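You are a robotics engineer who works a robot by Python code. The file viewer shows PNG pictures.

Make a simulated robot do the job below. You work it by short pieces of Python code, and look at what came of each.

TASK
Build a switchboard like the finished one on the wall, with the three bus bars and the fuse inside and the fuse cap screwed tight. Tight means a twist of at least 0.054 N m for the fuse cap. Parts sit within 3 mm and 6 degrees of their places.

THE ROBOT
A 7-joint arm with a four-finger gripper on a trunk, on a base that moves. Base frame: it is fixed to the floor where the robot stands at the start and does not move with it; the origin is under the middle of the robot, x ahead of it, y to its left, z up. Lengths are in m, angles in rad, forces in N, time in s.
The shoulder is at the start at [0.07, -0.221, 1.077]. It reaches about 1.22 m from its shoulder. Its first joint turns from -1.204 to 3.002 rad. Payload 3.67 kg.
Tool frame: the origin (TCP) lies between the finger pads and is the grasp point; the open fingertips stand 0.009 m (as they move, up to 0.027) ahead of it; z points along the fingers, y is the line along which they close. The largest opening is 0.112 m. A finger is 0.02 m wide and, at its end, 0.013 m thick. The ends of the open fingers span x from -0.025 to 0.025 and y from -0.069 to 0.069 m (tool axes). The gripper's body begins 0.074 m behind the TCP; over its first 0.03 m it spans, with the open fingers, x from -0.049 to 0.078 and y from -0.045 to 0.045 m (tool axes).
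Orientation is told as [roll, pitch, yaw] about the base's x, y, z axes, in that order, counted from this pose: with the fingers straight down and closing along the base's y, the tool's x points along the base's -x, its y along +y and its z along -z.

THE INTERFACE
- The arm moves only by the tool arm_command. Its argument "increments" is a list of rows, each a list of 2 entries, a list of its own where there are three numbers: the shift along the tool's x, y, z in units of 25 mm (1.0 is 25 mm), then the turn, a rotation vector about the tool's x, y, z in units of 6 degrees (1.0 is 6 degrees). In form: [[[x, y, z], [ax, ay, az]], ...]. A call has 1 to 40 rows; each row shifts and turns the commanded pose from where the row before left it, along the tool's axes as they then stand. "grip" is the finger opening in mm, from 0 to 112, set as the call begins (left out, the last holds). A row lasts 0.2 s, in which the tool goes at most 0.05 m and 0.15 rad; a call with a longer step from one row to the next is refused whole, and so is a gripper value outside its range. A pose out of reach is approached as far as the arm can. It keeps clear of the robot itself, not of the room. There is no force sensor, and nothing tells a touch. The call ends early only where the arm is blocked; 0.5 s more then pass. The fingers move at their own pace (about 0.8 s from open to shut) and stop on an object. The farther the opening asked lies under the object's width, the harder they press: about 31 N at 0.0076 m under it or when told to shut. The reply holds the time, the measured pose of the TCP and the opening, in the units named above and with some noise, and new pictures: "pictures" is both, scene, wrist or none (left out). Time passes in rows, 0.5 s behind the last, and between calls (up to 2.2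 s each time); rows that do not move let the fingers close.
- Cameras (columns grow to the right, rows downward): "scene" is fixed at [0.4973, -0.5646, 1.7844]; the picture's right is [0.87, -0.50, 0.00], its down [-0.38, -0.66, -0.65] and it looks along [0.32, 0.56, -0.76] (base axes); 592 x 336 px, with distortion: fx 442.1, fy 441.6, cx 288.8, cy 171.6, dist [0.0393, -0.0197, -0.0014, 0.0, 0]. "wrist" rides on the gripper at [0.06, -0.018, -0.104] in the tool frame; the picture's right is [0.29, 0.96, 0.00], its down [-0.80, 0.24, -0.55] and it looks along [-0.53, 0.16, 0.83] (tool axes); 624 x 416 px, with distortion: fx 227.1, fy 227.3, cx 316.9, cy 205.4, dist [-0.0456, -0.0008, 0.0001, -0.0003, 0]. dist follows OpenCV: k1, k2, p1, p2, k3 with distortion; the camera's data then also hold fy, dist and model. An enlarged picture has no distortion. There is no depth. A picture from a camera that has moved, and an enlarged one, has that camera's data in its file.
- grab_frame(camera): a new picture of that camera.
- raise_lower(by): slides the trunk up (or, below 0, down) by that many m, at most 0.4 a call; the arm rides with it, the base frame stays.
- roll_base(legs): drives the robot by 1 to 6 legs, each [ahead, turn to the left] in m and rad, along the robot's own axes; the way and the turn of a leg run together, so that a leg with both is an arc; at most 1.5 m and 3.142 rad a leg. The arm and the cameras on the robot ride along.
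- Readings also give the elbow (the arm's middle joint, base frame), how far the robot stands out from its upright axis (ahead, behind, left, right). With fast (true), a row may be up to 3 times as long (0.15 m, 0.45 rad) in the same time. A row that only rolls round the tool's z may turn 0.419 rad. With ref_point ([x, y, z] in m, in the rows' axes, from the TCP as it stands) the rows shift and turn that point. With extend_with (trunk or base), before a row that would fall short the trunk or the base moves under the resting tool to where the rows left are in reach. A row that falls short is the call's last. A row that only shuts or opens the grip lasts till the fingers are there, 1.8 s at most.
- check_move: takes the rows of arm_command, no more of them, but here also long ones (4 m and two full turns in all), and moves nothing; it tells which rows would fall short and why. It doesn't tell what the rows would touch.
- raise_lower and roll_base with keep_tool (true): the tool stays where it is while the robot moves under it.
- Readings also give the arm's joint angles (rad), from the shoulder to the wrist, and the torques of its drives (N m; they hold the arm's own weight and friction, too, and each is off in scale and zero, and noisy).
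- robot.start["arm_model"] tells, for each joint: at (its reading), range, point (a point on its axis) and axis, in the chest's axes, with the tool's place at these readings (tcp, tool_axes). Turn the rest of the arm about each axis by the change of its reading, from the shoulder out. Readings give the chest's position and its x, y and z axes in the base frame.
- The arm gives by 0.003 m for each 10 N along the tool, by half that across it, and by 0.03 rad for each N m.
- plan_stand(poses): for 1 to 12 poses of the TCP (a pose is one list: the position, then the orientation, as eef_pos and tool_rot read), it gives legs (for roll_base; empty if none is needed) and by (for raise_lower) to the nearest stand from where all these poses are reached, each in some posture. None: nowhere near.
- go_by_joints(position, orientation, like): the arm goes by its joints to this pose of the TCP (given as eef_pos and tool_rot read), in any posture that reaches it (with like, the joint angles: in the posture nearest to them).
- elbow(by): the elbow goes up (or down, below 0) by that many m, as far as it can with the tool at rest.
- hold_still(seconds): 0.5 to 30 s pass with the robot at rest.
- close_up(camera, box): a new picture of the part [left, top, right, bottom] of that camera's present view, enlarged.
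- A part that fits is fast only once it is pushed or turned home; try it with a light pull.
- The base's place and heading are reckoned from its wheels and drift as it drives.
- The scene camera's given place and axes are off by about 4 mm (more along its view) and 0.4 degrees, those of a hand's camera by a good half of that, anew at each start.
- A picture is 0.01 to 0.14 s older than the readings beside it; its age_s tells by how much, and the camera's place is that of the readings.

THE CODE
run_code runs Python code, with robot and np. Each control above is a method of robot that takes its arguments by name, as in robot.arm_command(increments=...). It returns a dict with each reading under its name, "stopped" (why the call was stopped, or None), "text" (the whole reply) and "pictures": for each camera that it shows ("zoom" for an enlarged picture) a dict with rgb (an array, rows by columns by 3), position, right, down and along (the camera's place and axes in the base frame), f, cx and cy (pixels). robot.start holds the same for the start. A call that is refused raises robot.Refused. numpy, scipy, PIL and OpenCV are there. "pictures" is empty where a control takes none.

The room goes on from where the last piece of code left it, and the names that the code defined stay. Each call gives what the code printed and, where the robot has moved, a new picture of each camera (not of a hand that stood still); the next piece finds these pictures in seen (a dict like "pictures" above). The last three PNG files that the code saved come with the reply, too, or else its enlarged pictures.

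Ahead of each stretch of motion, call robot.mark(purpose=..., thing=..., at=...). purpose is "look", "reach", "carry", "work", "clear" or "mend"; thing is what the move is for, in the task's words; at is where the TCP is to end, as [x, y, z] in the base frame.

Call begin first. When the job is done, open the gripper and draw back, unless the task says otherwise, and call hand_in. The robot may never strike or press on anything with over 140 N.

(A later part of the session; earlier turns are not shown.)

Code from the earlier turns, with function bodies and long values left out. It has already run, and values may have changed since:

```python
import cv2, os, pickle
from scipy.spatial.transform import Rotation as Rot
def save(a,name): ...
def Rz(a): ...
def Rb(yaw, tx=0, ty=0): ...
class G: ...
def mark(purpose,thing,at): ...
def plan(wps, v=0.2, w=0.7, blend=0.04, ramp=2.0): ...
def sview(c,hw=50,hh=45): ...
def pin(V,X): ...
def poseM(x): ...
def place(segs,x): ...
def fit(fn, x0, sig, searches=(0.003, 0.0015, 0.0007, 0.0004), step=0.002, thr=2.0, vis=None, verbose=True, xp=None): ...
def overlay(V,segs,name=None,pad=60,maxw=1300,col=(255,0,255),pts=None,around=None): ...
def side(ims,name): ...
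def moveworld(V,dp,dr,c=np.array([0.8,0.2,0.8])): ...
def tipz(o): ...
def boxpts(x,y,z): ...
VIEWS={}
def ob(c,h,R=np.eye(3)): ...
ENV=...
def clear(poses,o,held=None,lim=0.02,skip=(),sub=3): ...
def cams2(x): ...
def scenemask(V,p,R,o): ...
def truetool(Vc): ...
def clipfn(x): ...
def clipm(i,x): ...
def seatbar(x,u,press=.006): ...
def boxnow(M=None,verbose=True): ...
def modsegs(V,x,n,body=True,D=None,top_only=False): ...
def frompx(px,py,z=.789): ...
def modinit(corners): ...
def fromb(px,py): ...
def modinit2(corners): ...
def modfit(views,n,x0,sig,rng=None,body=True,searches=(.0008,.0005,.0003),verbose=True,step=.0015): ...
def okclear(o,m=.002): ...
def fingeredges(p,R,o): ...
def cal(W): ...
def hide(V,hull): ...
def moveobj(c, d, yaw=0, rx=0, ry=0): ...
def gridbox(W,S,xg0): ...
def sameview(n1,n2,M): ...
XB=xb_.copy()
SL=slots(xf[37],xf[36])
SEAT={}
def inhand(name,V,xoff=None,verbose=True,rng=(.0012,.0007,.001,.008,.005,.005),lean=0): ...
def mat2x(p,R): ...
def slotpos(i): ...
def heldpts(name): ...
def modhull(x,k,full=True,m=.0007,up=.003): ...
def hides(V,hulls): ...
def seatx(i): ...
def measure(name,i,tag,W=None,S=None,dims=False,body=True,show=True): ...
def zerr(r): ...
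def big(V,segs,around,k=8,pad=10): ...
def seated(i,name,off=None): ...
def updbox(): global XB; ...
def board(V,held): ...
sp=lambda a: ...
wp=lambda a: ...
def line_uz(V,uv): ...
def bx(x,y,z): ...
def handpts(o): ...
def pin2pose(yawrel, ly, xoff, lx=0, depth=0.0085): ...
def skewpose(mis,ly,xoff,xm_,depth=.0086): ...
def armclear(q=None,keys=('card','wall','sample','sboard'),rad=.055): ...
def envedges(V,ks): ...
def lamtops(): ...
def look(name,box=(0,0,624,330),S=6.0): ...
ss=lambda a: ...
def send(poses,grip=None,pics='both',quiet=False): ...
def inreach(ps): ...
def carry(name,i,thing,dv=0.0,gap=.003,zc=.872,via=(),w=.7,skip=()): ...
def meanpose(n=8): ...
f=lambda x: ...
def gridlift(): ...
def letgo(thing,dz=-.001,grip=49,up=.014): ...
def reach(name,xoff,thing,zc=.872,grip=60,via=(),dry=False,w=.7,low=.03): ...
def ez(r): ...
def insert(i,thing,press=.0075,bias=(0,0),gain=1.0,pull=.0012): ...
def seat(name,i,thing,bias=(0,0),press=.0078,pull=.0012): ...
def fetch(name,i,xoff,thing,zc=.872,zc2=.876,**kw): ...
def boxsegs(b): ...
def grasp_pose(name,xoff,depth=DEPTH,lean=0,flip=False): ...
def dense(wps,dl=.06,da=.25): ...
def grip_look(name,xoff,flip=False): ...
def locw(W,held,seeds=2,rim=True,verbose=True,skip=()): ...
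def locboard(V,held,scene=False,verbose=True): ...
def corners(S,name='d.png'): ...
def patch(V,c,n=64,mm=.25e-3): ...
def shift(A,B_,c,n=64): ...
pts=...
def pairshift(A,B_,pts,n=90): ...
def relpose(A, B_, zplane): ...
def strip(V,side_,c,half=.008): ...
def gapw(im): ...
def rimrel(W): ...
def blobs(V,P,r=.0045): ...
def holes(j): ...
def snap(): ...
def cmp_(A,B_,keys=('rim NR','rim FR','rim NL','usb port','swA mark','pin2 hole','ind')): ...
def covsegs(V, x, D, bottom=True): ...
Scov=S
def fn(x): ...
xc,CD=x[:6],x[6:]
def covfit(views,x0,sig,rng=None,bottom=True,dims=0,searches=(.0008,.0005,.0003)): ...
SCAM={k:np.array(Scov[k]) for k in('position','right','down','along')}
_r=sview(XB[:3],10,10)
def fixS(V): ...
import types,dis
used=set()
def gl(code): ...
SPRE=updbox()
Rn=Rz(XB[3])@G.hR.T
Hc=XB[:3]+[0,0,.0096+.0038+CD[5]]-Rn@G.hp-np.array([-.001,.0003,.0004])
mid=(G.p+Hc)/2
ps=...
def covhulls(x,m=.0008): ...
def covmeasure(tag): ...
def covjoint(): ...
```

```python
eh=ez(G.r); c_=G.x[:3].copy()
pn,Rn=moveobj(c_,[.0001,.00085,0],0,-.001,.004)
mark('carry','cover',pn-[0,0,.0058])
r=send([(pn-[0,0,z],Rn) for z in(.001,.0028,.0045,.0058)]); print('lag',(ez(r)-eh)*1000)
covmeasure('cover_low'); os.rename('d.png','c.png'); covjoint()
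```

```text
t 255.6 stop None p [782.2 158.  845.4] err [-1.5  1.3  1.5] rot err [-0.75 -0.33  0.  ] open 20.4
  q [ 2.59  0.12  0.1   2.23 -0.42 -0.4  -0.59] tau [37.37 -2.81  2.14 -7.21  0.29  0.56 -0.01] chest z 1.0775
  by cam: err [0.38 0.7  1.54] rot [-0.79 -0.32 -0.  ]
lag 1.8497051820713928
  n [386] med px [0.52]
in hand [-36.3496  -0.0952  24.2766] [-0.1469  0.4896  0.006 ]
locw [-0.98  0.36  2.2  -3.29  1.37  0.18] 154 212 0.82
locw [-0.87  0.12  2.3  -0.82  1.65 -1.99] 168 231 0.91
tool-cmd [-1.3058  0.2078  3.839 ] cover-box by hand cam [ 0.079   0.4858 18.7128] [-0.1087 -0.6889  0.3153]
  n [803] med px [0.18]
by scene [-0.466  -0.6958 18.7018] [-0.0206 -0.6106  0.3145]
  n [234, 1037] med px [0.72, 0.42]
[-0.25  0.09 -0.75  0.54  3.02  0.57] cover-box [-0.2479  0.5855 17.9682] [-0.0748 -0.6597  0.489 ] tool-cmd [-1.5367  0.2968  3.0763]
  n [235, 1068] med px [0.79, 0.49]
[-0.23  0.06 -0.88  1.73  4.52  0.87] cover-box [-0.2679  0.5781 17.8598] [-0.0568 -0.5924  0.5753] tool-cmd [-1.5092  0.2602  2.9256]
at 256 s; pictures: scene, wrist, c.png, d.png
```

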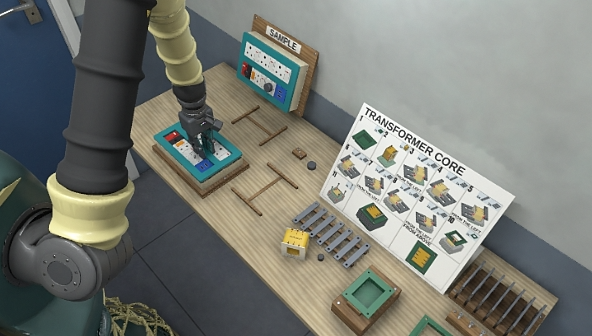

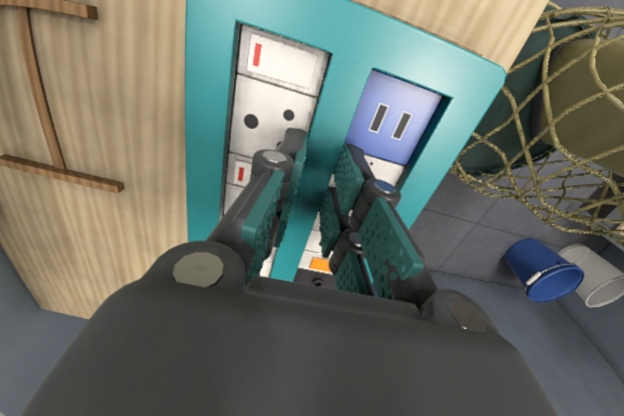

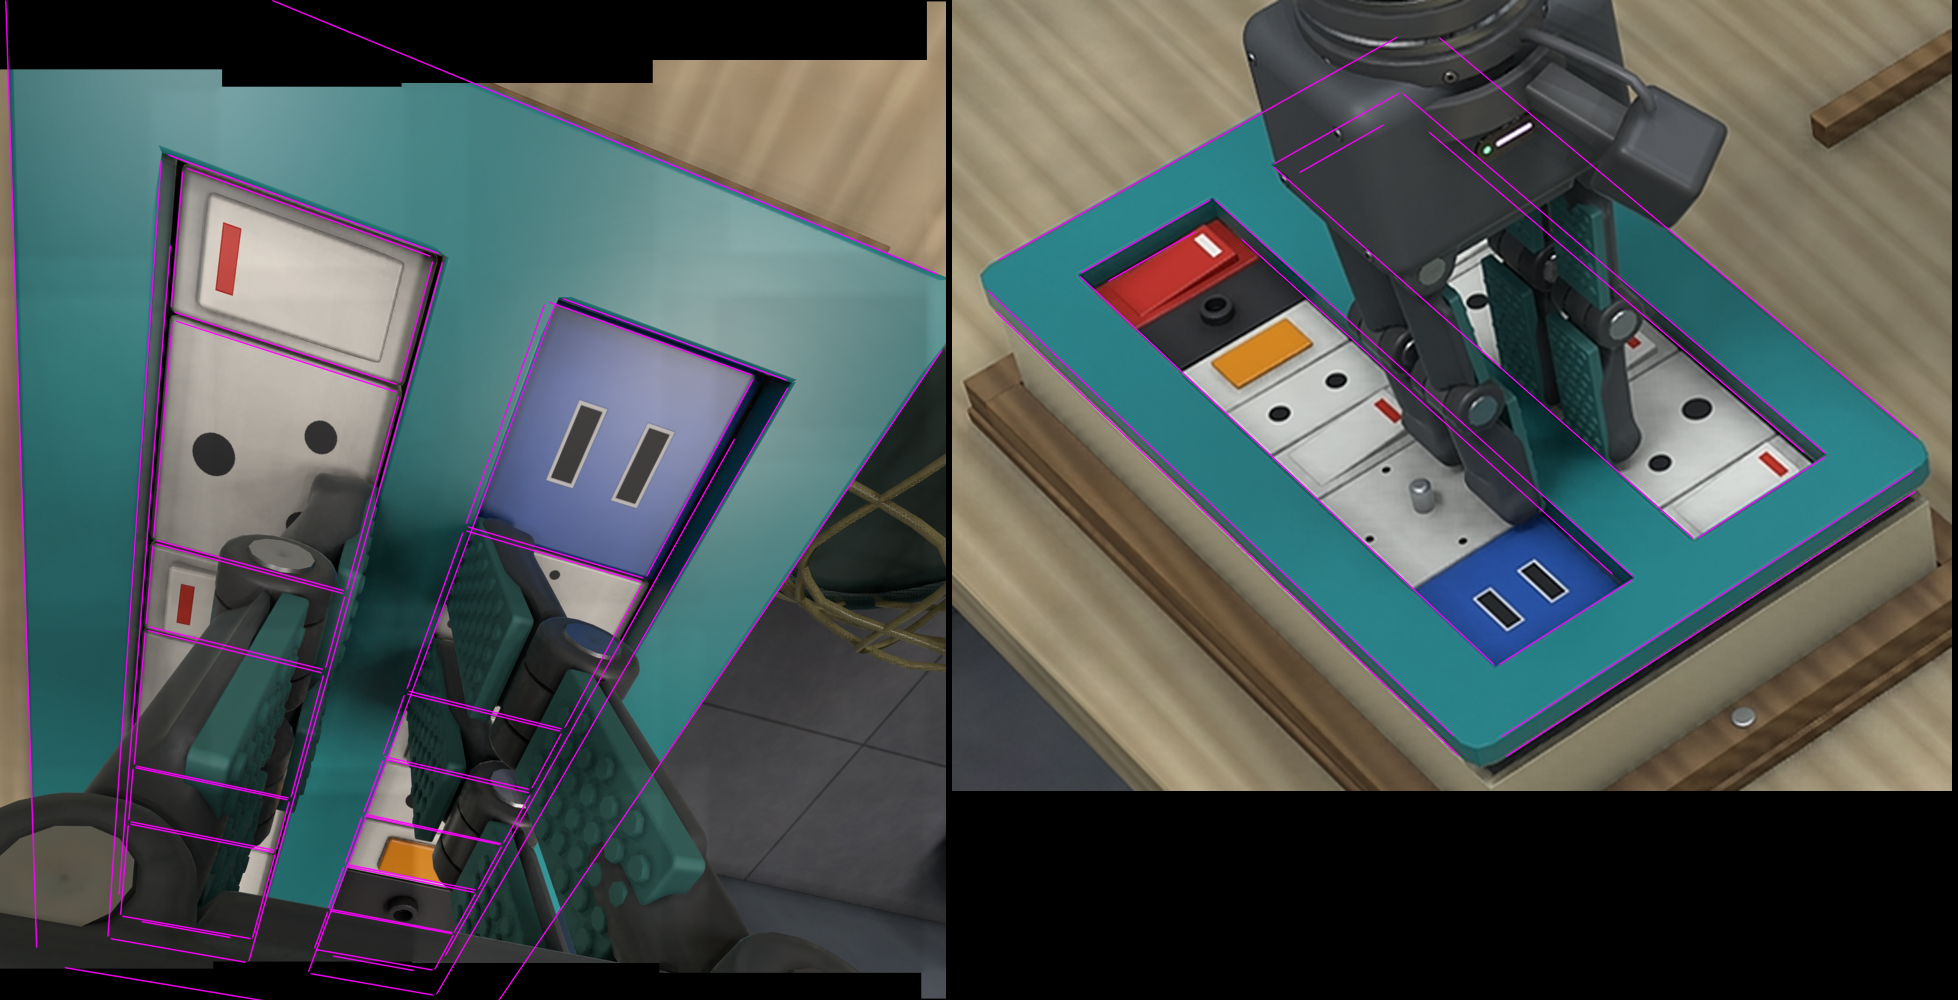

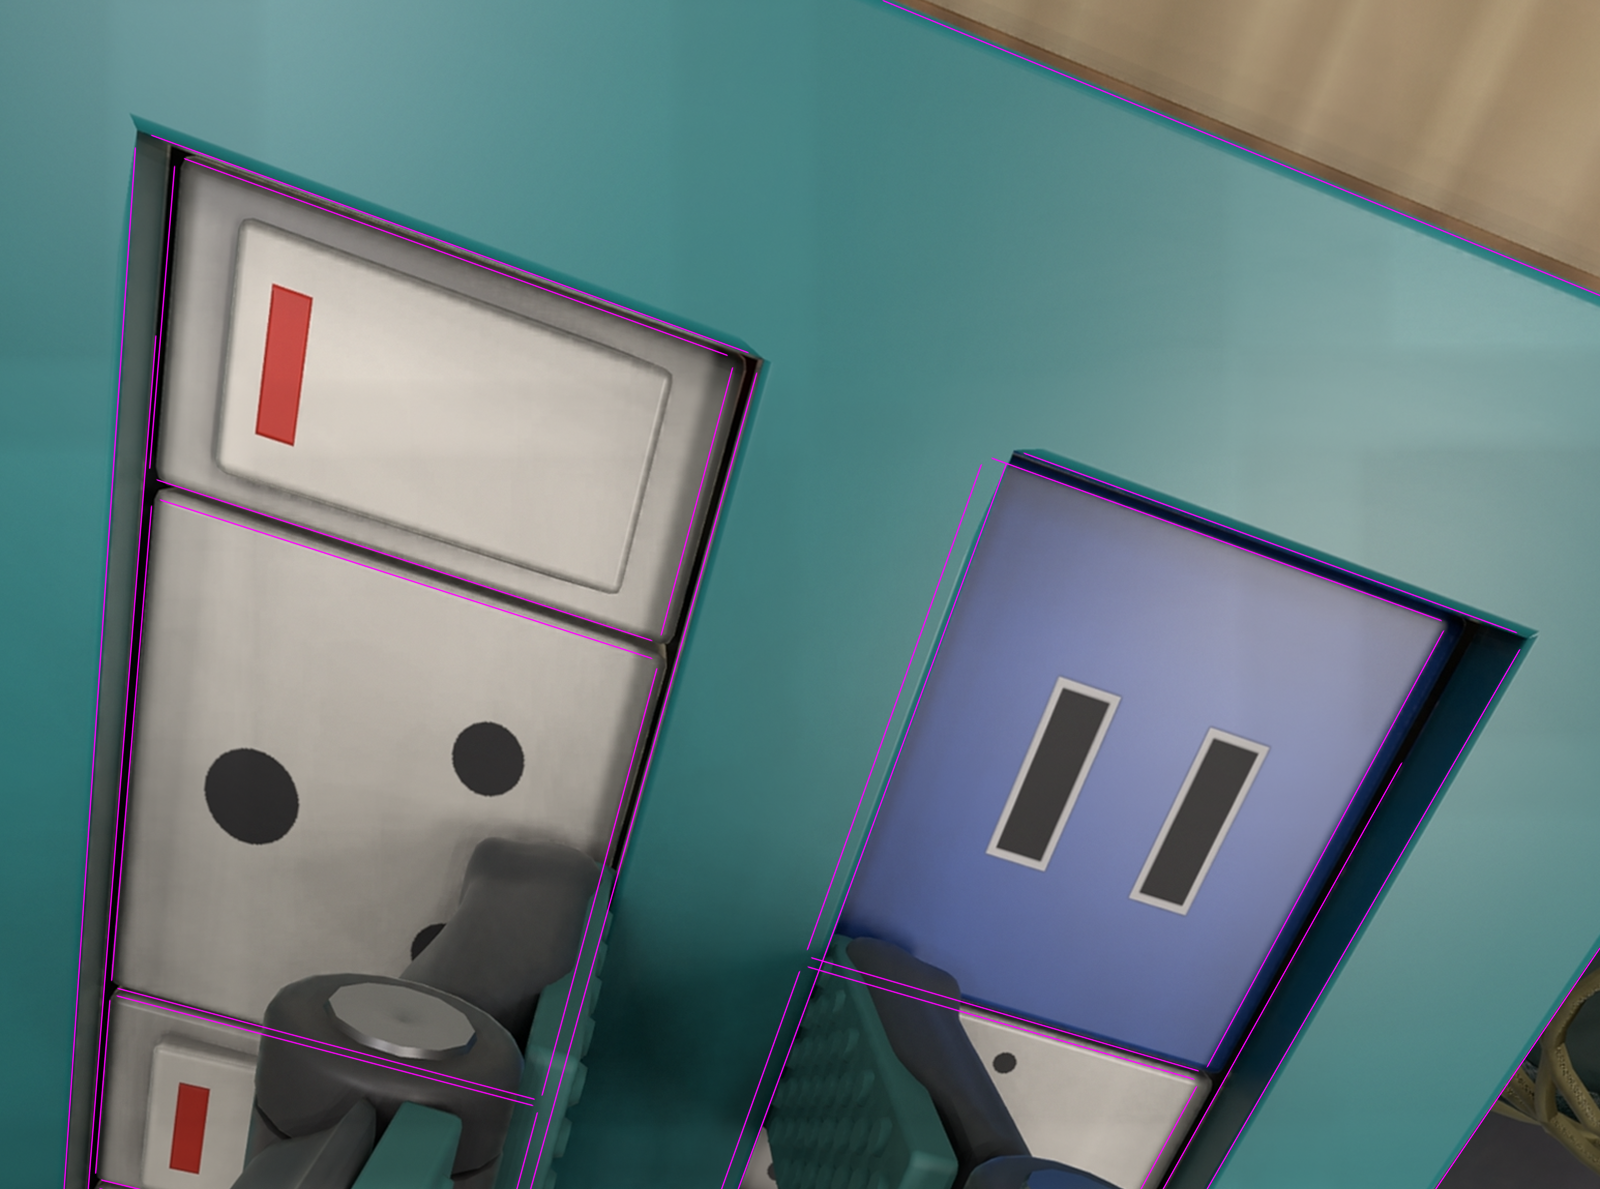

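```python
mark('mend','cover',G.p)
r=send([(G.p+[0,-.0002,.002],G.R),(G.p+[0,-.0005,.0032],G.R)]); print('lag',(ez(r)-eh)*1000)
SN=snap()
covmeasure('cover_h2'); covjoint()
```

```text
t 256.4 stop None p [782.3 158.  846.4] err [-1.4  1.8 -0.7] rot err [-0.06 -0.34 -0.23] open 20.4
  q [ 2.59  0.12  0.09  2.24 -0.42 -0.39 -0.59] tau [38.14 -3.46  2.79 -8.25  0.19  0.04 -0.13] chest z 1.0773
  by cam: err [-0.37 -0.45 -1.57] rot [-0.17 -0.48 -0.13]
lag -0.805703834822924
  n [398] med px [0.49]
in hand [-36.2389  -0.0469  24.3547] [-0.2354  0.3539 -0.0309]
locw [-0.26  1.22  3.17 -0.71  0.16 -2.94] 206 259 0.63
locw [-0.26  1.22  3.17 -0.7   0.15 -2.94] 206 258 0.63
tool-cmd [-1.4082  0.154   1.5899] cover-box by hand cam [ 0.1566  0.0822 19.9786] [-0.3255 -0.157  -0.0698]
  n [801] med px [0.17]
by scene [-0.2526 -1.0034 19.9806] [-0.1372 -0.0474 -0.0274]
  n [250, 968] med px [1.04, 0.15]
[-0.09  0.12 -0.52 -1.66  4.57  2.09] cover-box [-0.0783  0.1783 19.3953] [-0.2053 -0.2557  0.1908] tool-cmd [-1.4553  0.2913  1.0697]
  n [218, 1075] med px [0.93, 0.2]
[ 0.12 -0.07 -1.24  5.2   1.44  3.85] cover-box [ 0.1354  0.1221 18.8785] [-0.1049  0.14    0.0164] tool-cmd [-1.2543  0.0656  0.3017]
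at 256 s; pictures: scene, wrist, d.png
```

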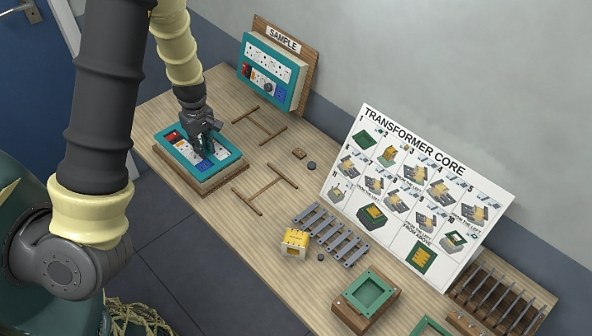

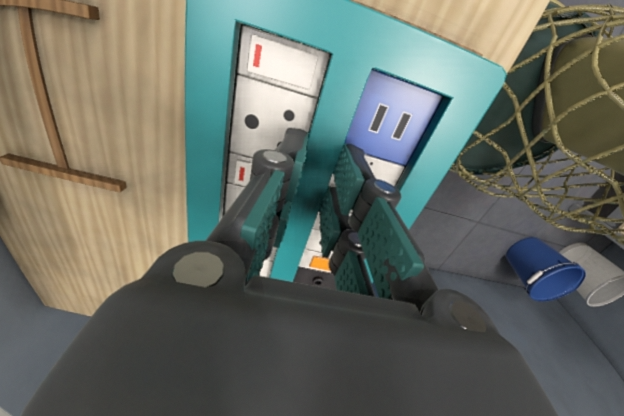

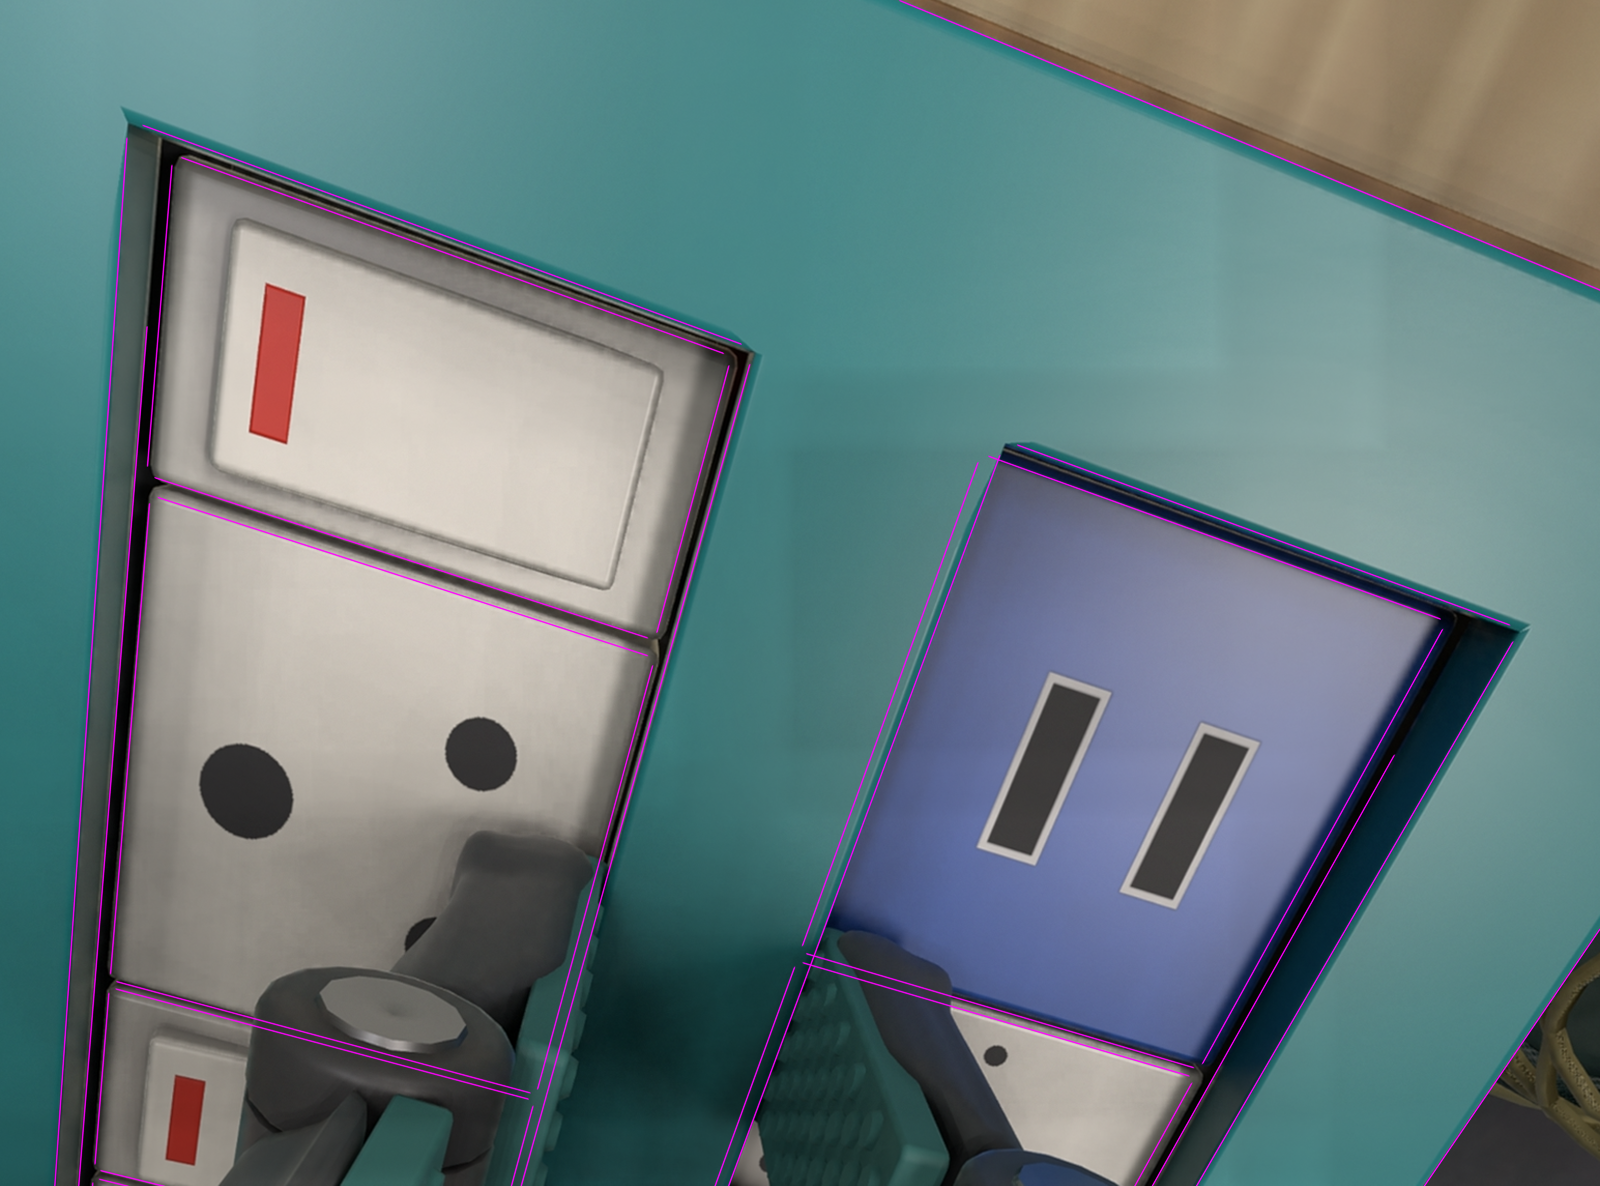

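```python
for k_,c in(('usb port',slotpos(12)+[.006,.004,0]),('pin2',slotpos(9)+[.0095,0,0]),('ind',slotpos(8)+[0,-.004,.001])): print(k_,shift(SPRE,SN,c,40))
pn,Rn=moveobj(XB[:3]+[0,-.1,.02],[-.00005,-.00035,0],.0024,0,0)
mark('carry','cover',pn-[0,0,.0032])
r=send([(pn-[0,0,z],Rn) for z in(.0003,.0015,.0025,.0033)]); print('lag',(ez(r)-eh)*1000)
covmeasure('cover_low'); covjoint()
```

```text
usb port (array([-0.0039, -0.0258], dtype=float32), 0.9965698425741757)
pin2 (array([ 0.0135, -0.0022], dtype=float32), 0.9987958087853718)
ind (array([-0.067 ,  0.0083], dtype=float32), 0.9824000739853214)
t 257.6 stop None p [782.6 157.2 844.4] err [-0.9  1.3  0.6] rot err [-0.12 -0.4  -0.36] open 20.4
  q [ 2.59  0.12  0.09  2.24 -0.42 -0.38 -0.59] tau [37.52 -4.35  2.37 -8.51  0.03  0.18 -0.13] chest z 1.0774
  by cam: err [-0.76  0.84 -0.39] rot [-0.19 -0.47 -0.3 ]
lag 0.4326993531531542
  n [394] med px [0.59]
in hand [-36.238   -0.0551  24.27  ] [-0.1533  0.4121 -0.0024]
locw [-0.16 -0.06  0.98 -3.52 -0.4   1.6 ] 150 230 0.87
locw [-0.16 -0.06  0.98 -3.52 -0.4   1.6 ] 149 230 0.86
tool-cmd [-1.7291  0.1088  0.561 ] cover-box by hand cam [-0.4984 -0.3927 15.6177] [-0.0652 -0.2559 -0.0267]
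  n [785] med px [0.19]
by scene [-0.1588 -0.9346 15.8888] [-0.1403 -0.1175 -0.0284]
  n [197, 1051] med px [1.26, 0.17]
[ 0.44 -0.34 -0.05  7.74 -0.55  1.86] cover-box [-0.1047 -0.5721 15.7927] [ 0.0414  0.1878 -0.0538] tool-cmd [-1.2826 -0.2624  0.4549]
  n [215, 1050] med px [1.66, 0.19]
[ 0.47 -0.33 -0.12  7.29 -0.63  1.74] cover-box [-0.0686 -0.5697 15.7132] [ 0.0345  0.1619 -0.0591] tool-cmd [-1.253  -0.2494  0.3919]
at 258 s; pictures: scene, wrist, d.png
```

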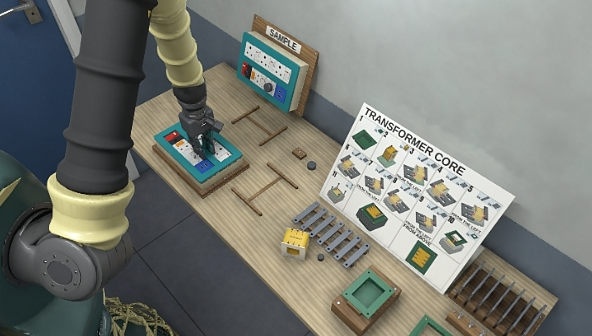

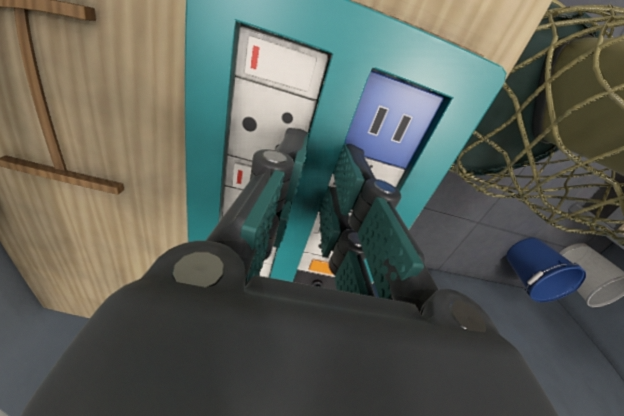

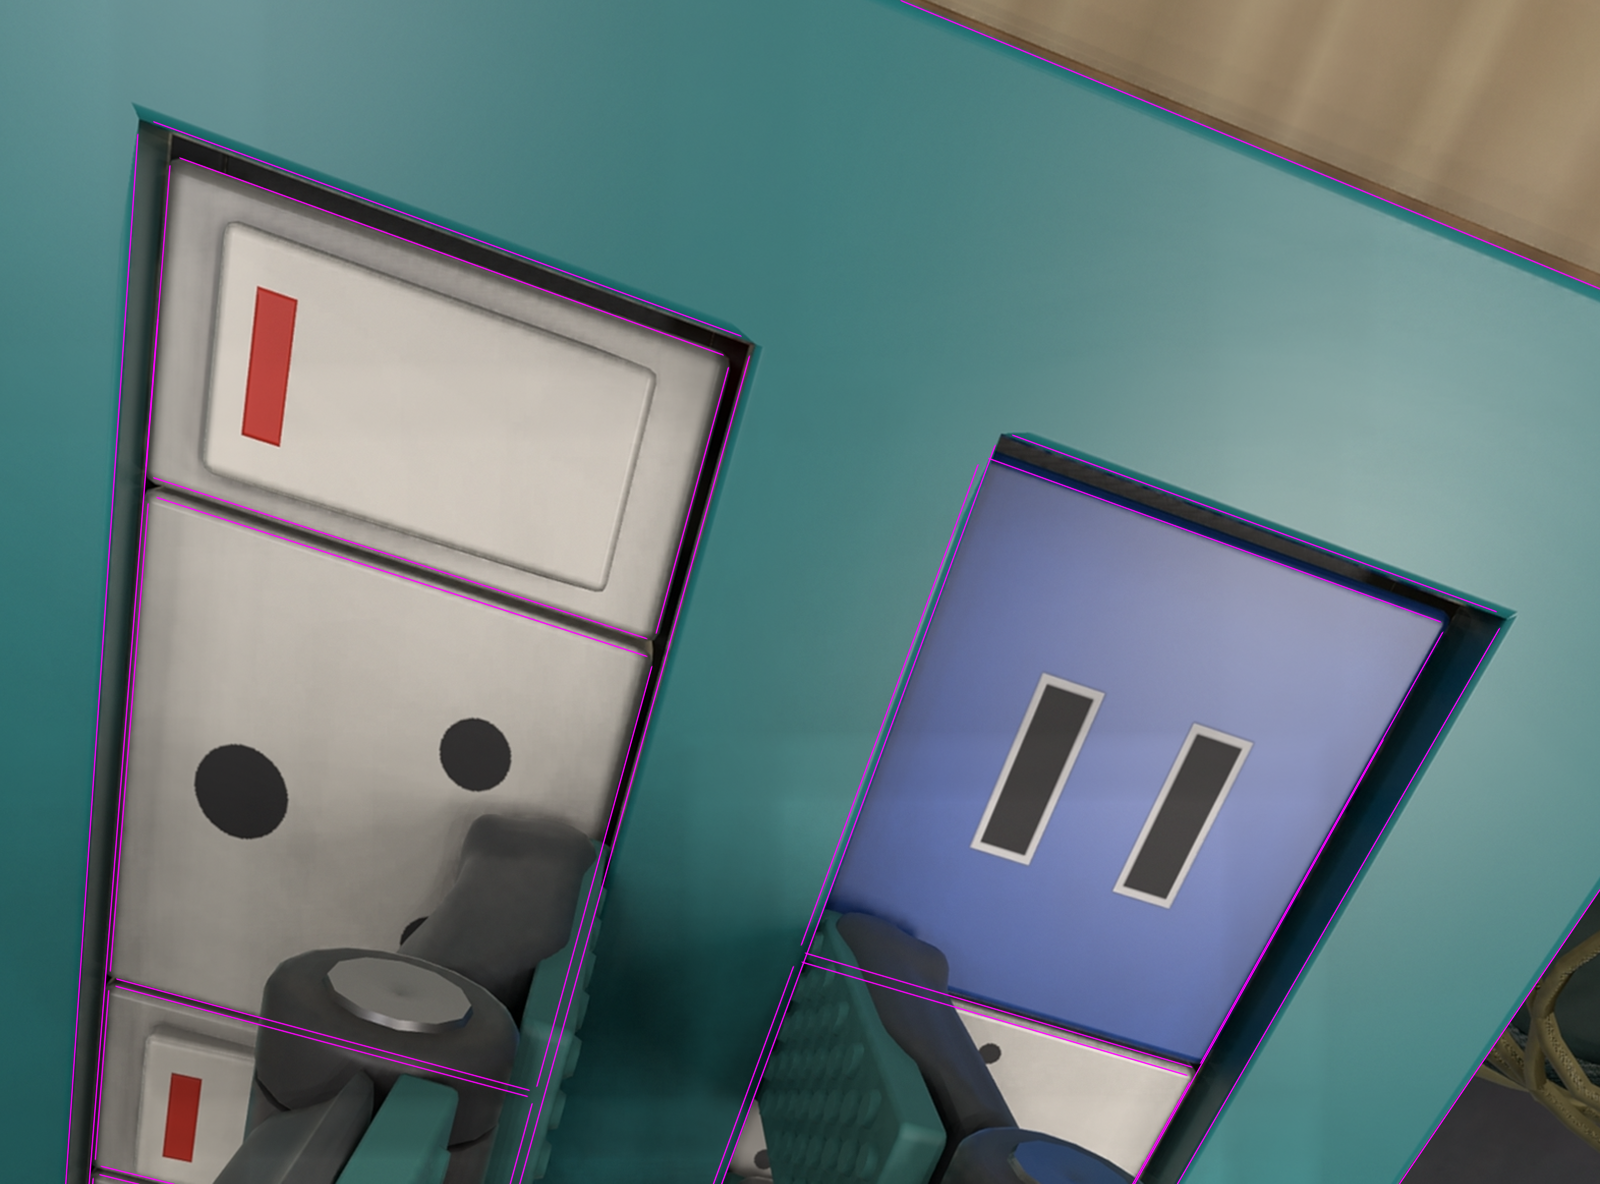

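```python
mark('clear','cover',G.p+[0,0,.014]); p0=G.p.copy()
r=send([(p0,G.R),(p0,G.R),(p0+[0,0,.005],G.R),(p0+[0,0,.014],G.R)],grip=26)
def covseat():
    S=snap(); x0=np.r_[XB[:3]+[0,0,CD[5]],XB[3],0,0]
    xs_,os_=covfit([S],x0,[.001,.001,0,.004,0,0],searches=(.001,.0007,.0005)); print('scene, if seated',poseM(XB)[1].T@(xs_[:3]-XB[:3])*1000,np.degrees(xs_[3]-XB[3]))
    W=look('cover_seat',(60,0,600,300)); Wc,B=locw(W,covhulls(np.r_[x0[:2],x0[2]-.001,x0[3:]],0),rim=False,seeds=1)
    xw,ow=covfit([Wc,S],x0,[.001,.001,.002,.004,.01,.01],rng=(.0005,.0005,.001,.002,.002,.002),bottom=False); print('both',poseM(XB)[1].T@(xw[:3]-XB[:3])*1000,np.degrees([xw[3]-XB[3],xw[4],xw[5]]))
    side([overlay(*ow[0],maxw=900,pad=10),overlay(S,os_[0][1][:1],around=os_[0][1],maxw=1000,pad=30)],'d.png'); return S,Wc
SC1,WC1=covseat()
```

```text
t 259.1 stop None p [782.6 156.4 857. ] err [-0.9  0.5 -0.8] rot err [-0.12 -0.4  -0.36] open 25.9
  q [ 2.61  0.13  0.1   2.24 -0.42 -0.41 -0.59] tau [37.27 -3.84  2.35 -8.38  0.23  0.03 -0.1 ] chest z 1.0774
  by cam: err [ 0.35 -0.97 -1.29] rot [-0.11 -0.49 -0.19]
  n [783] med px [0.27]
scene, if seated [ 0.3234 -0.4066  8.0294] 0.061595967104033825
locw [-0.5   1.69  0.8  -0.02 -0.37  1.66] 261 335 0.73
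  n [392, 578] med px [0.56, 0.18]
both [ 0.2123 -0.3893  8.0601] [0.2022 0.1897 0.1363]
at 259 s; pictures: scene, wrist, d.png
```

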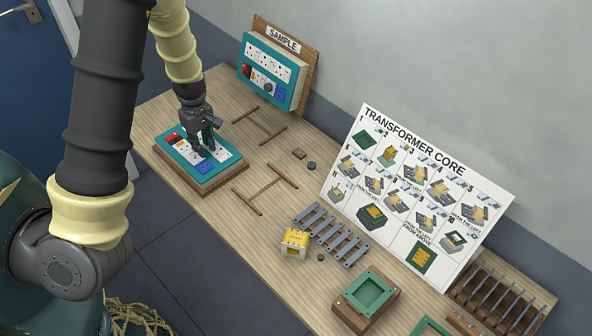

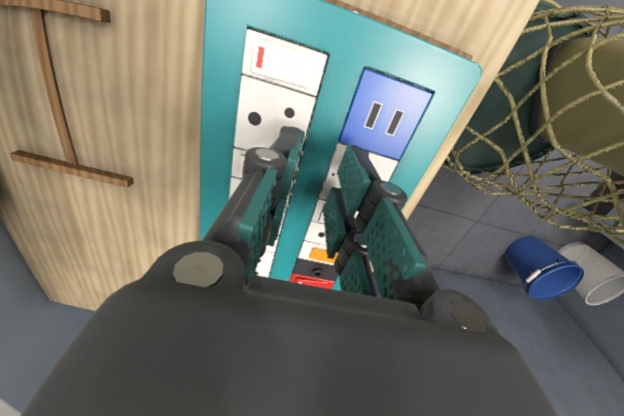

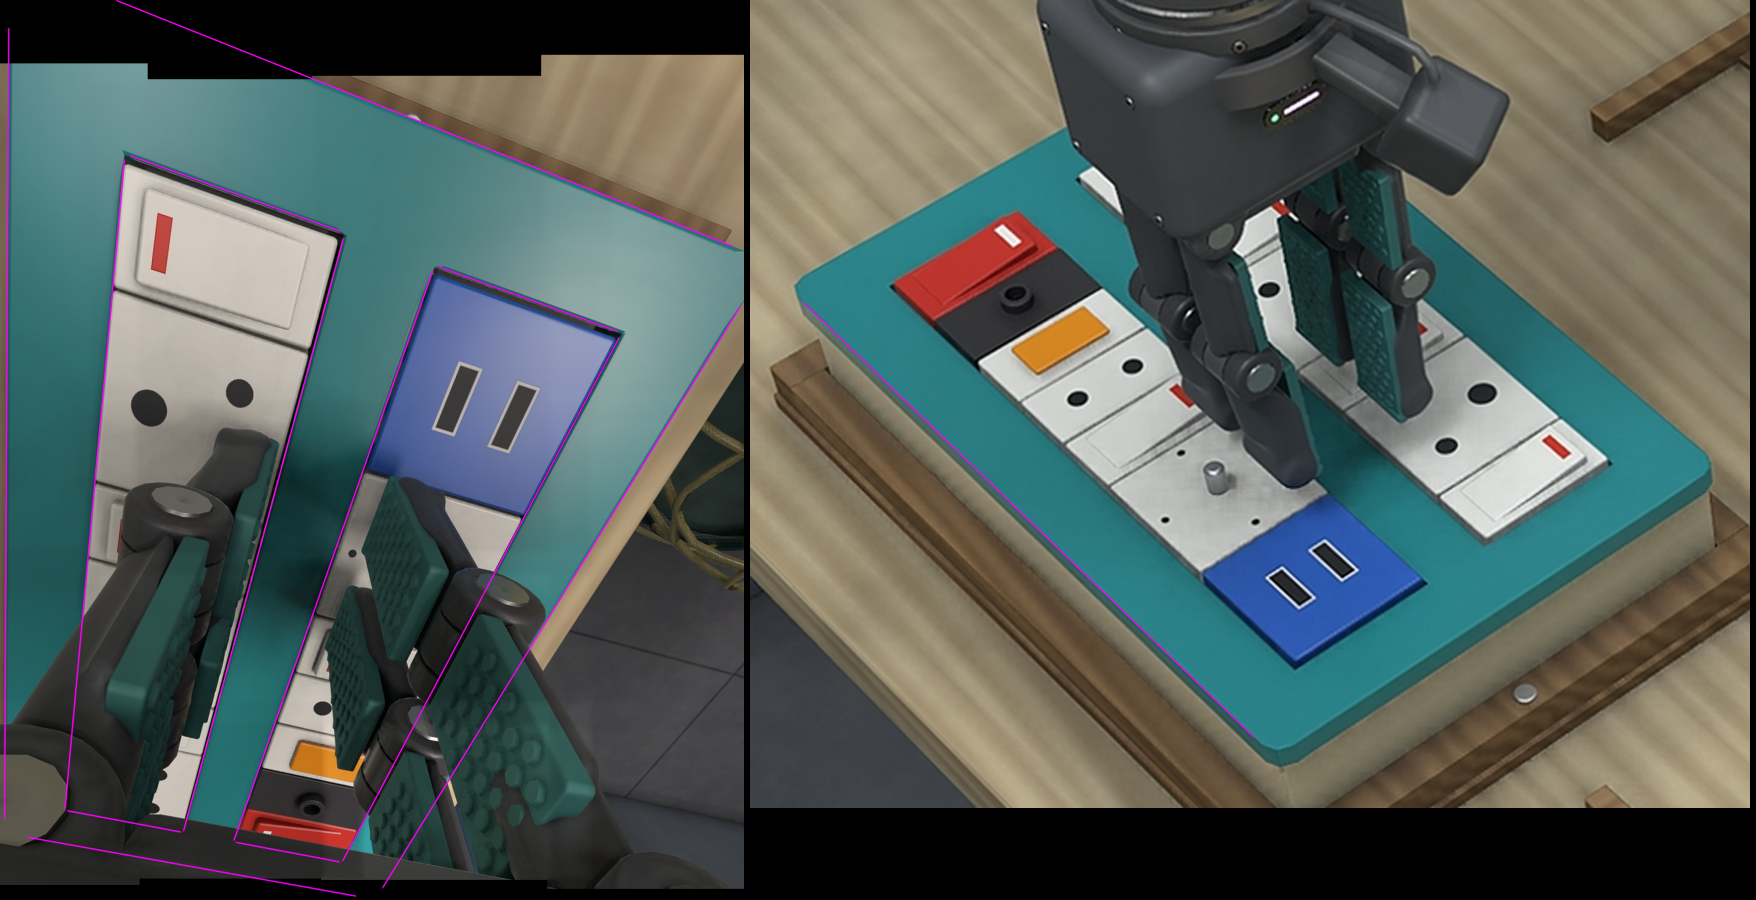

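```python
Rp=Rb(90+np.degrees(XB[3])); xy2=(XB[:3]+Rz(XB[3])@[SL[2][0],0,0])[:2]+[.0011,0]; zt=XB[2]+CD[5]+tipz(.051)+.0018-.0004
ENV['cover']=ob(XB[:3]+[0,0,.004],(.078,.1225,.004),Rz(XB[3]))
mark('work','cover',np.r_[xy2,zt])
ps=plan([(np.r_[xy2,G.p[2]],Rp,.1),(np.r_[xy2,zt+.001],Rp,.05),(np.r_[xy2,zt-.0145],Rp,.03)],blend=[.008,0,0])
o=clear([q for q in ps if q[0][2]>zt],.051,lim=.008)
r=send(ps,grip=51); print('press lag',ez(r)*1000); SC2=snap()
cp={'cov NR':XB[:3]+[-.075,-.12,.008],'cov FR':XB[:3]+[.075,-.12,.008],'cov NL':XB[:3]+[-.075,.12,.008]}; pts.update(cp)
cmp_(SC1,SC2,keys=list(cp)+['usb port','swA mark','pin2 hole','ind'])
save(overlay(SC2,np.zeros((1,2,3))+slotpos(2),around=np.array([slotpos(2)]*2),pad=200,maxw=900),'d.png')
```

```text
clearance {'hand:shaft': (4.5, 1), 'hand:seat3': (3.6, 4), 'hand:seat2': (3.5, 4), 'hand:seat9': (5.0, 4), 'hand:seat10': (5.3, 4), 'hand:seat11': (5.7, 4), 'hand:cover': (2.7, 4)} of 5
t 261.1 stop None p [815.7 193.1 839.1] err [-1.1  0.8 13.7] rot err [-0.06 -0.23 -0.28] open 52.7
  q [ 2.52  0.12  0.13  2.12 -0.41 -0.45 -0.59] tau [18.54 -4.44  0.56 -1.83  0.01  1.39 -0.03] chest z 1.0788
  by cam: err [-0.76 -1.19 13.31] rot [-0.1  -0.2  -0.19]
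press lag 13.49736291937198
   cov NR [0.37 0.3 ] 0.99
   cov FR [0.2  0.13] 0.99
   cov NL [0.36 0.27] 1.0
   usb port [ 0.01 -0.01] 1.0
   swA mark [-0.01 -0.02] 1.0
   pin2 hole [ 0.01 -0.02] 1.0
   ind [ 0.02 -0.02] 1.0
at 261 s; pictures: scene, wrist, d.png
```

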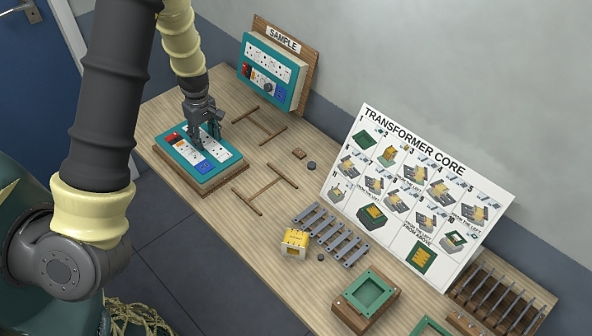

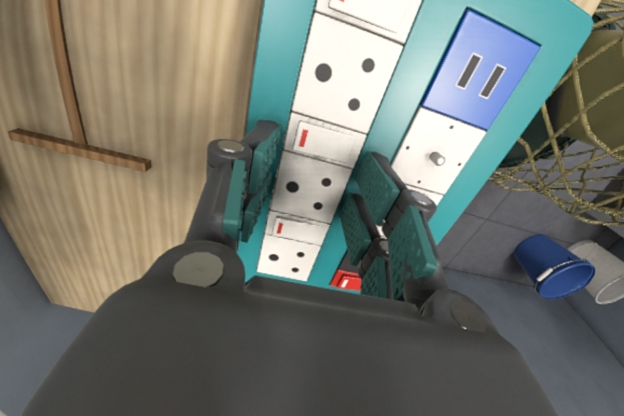

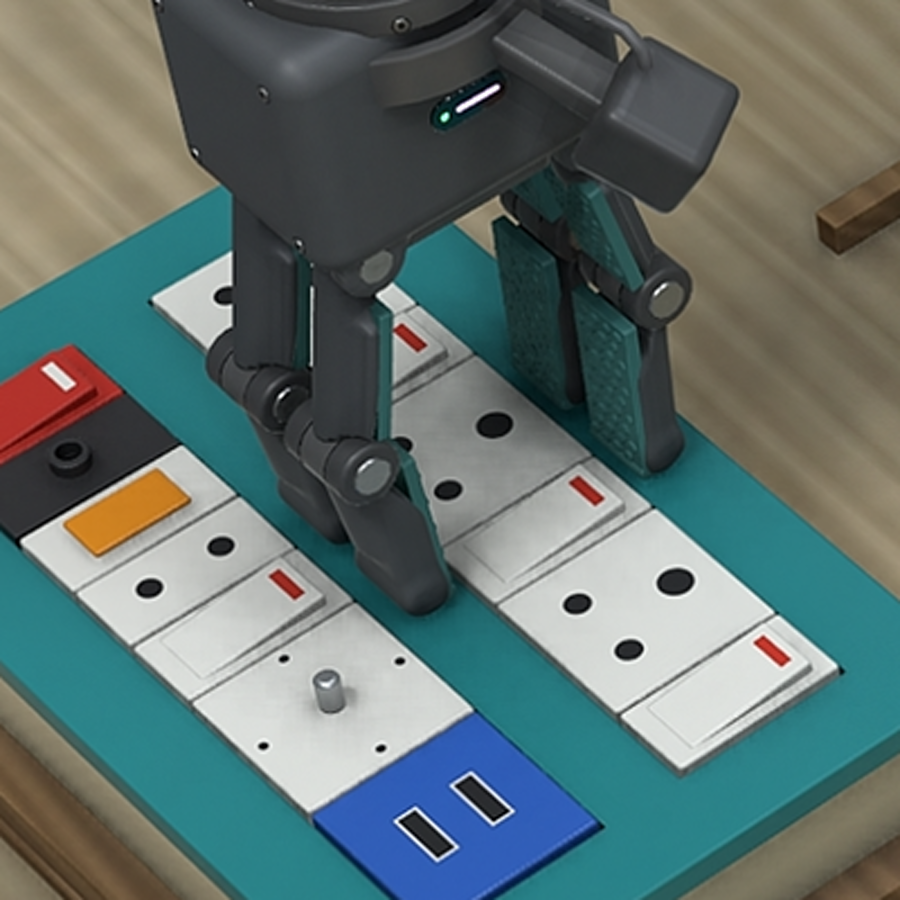

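```python
zc_=G.p[2]+.0131
r=send([(np.r_[xy2,zc_-.007],Rp),(np.r_[xy2,zc_-.0018],Rp)],pics='wrist'); SC3=snap(); print('eased'); cmp_(SC2,SC3,keys=list(cp)+['usb port','swA mark','ind'])
r=send([(np.r_[xy2+[-.0013,.0004],zc_-.0018],Rp)],pics='wrist'); SC4=snap(); print('drawn'); cmp_(SC3,SC4,keys=list(cp)+['usb port','swA mark','ind'])
save(overlay(SC4,np.zeros((1,2,3))+slotpos(2),around=np.array([slotpos(2)]*2),pad=100,maxw=500),'d.png')
```

```text
t 261.8 stop None p [816.2 193.1 839.5] err [-0.7  0.8  2.8] rot err [-0.06  0.   -0.1 ] open 50.5
  q [ 2.53  0.12  0.13  2.12 -0.4  -0.45 -0.59] tau [36.65 -3.38  2.04 -7.17  0.11  0.48 -0.04] chest z 1.0772
  by cam: err [-0.03  0.68  3.23] rot [-0.01 -0.14 -0.1 ]
eased
   cov NR [0.01 0.04] 1.0
   cov FR [0.03 0.07] 1.0
   cov NL [0.   0.03] 1.0
   usb port [0.02 0.05] 1.0
   swA mark [0.03 0.07] 1.0
   ind [0.   0.07] 1.0
t 262.4 stop None p [815.2 193.1 839.4] err [-0.3  0.4  2.7] rot err [-0.12 -0.17 -0.1 ] open 51.4
  q [ 2.53  0.12  0.13  2.12 -0.41 -0.45 -0.59] tau [36.8  -4.36  3.22 -5.7   0.48  0.15  0.05] chest z 1.0777
  by cam: err [-0.8  -1.1   2.49] rot [-0.11 -0.23 -0.12]
drawn
   cov NR [-0.03  0.  ] 1.0
   cov FR [-0.01  0.04] 1.0
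   cov NL [-0.04 -0.02] 1.0
   usb port [-0.02  0.01] 1.0
   swA mark [-0.02  0.  ] 1.0
   ind [-0.01  0.  ] 1.0
at 262 s; pictures: scene, wrist, d.png
```

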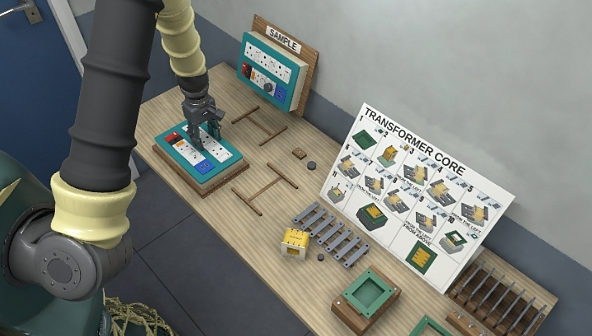

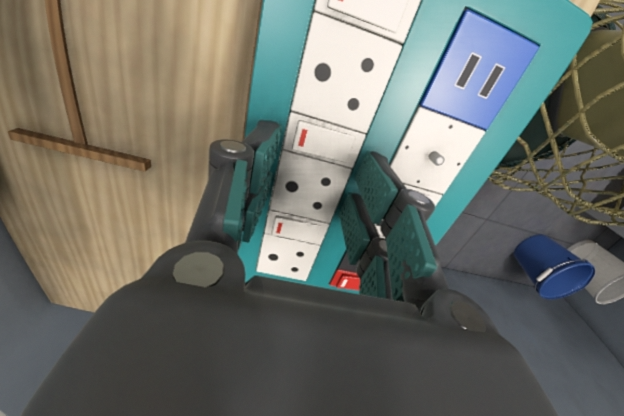

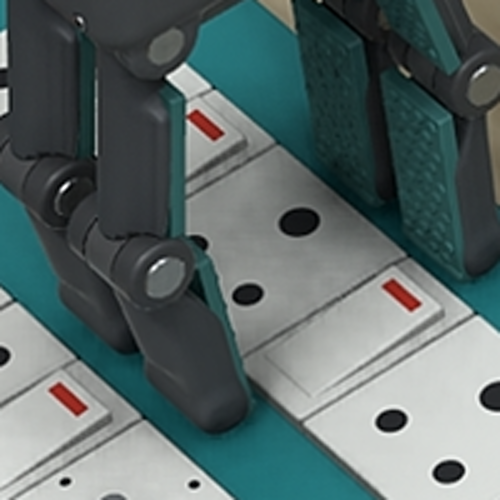

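```python
SF=fixS(sview(np.array([1.01,-.04,.775]),22,18))
ims=[]
cands=[]
for nm,V in VIEWS.items():
    for tag,c in(('fuse',np.array([1.015,-.008,.78])),('knob',np.array([1.005,-.072,.772]))):
        uv,d=pin(V,c[None]); H_,W_=V['rgb'].shape[:2]
        if d[0]>0 and 40<uv[0,0]<W_-40 and 40<uv[0,1]<H_-40 and V['rgb'][int(uv[0,1]),int(uv[0,0])].max()>0 and (V.get('mask') is None or not V['mask'][int(uv[0,1]),int(uv[0,0])]): cands.append((tag,nm,round(float(d[0]),3),np.round(V['position'],2)))
for c in cands: print(c)
def crop(V,c,half,n=330):
    uv,d=pin(V,c[None]); s=half*V['f']/d[0]; g=np.linspace(-s,s,n).astype(np.float32)
    return cv2.remap(V['rgb'].astype(np.uint8),(uv[0,0]+g[None]+0*g[:,None]).astype(np.float32),(uv[0,1]+g[:,None]+0*g[None]).astype(np.float32),cv2.INTER_CUBIC)
cf=np.array([1.015,-.008,.78]); ck=np.array([1.005,-.072,.772])
r1=[crop(SF,cf,.025)]+[crop(VIEWS[n],cf,.025) for t_,n,_,_ in sorted(cands,key=lambda c:c[2]) if t_=='fuse'][:4]
r2=[crop(SF,ck,.025)]+[crop(VIEWS[n],ck,.025) for t_,n,_,_ in sorted(cands,key=lambda c:c[2]) if t_=='knob'][:4]
r1+=[0*r1[0]]*(5-len(r1)); r2+=[0*r1[0]]*(5-len(r2)); save(np.vstack([np.hstack(r1),np.hstack(r2)]),'d.png')
```

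```text
('fuse', 'grid_hb', 0.324, array([0.67, 0.18, 0.92]))
('knob', 'grid_hb', 0.312, array([0.67, 0.18, 0.92]))
('fuse', 'grid_hb2', 0.319, array([0.67, 0.17, 0.91]))
('knob', 'grid_hb2', 0.306, array([0.67, 0.17, 0.91]))
('fuse', 'grid_in', 0.317, array([0.67, 0.18, 0.91]))
('knob', 'grid_in', 0.305, array([0.67, 0.18, 0.91]))
('fuse', 'grid_pull', 0.317, array([0.67, 0.18, 0.91]))
('knob', 'grid_pull', 0.305, array([0.67, 0.18, 0.91]))
('fuse', 'usb_h', 0.293, array([0.73, 0.17, 0.96]))
at 262 s; pictures: d.png
```

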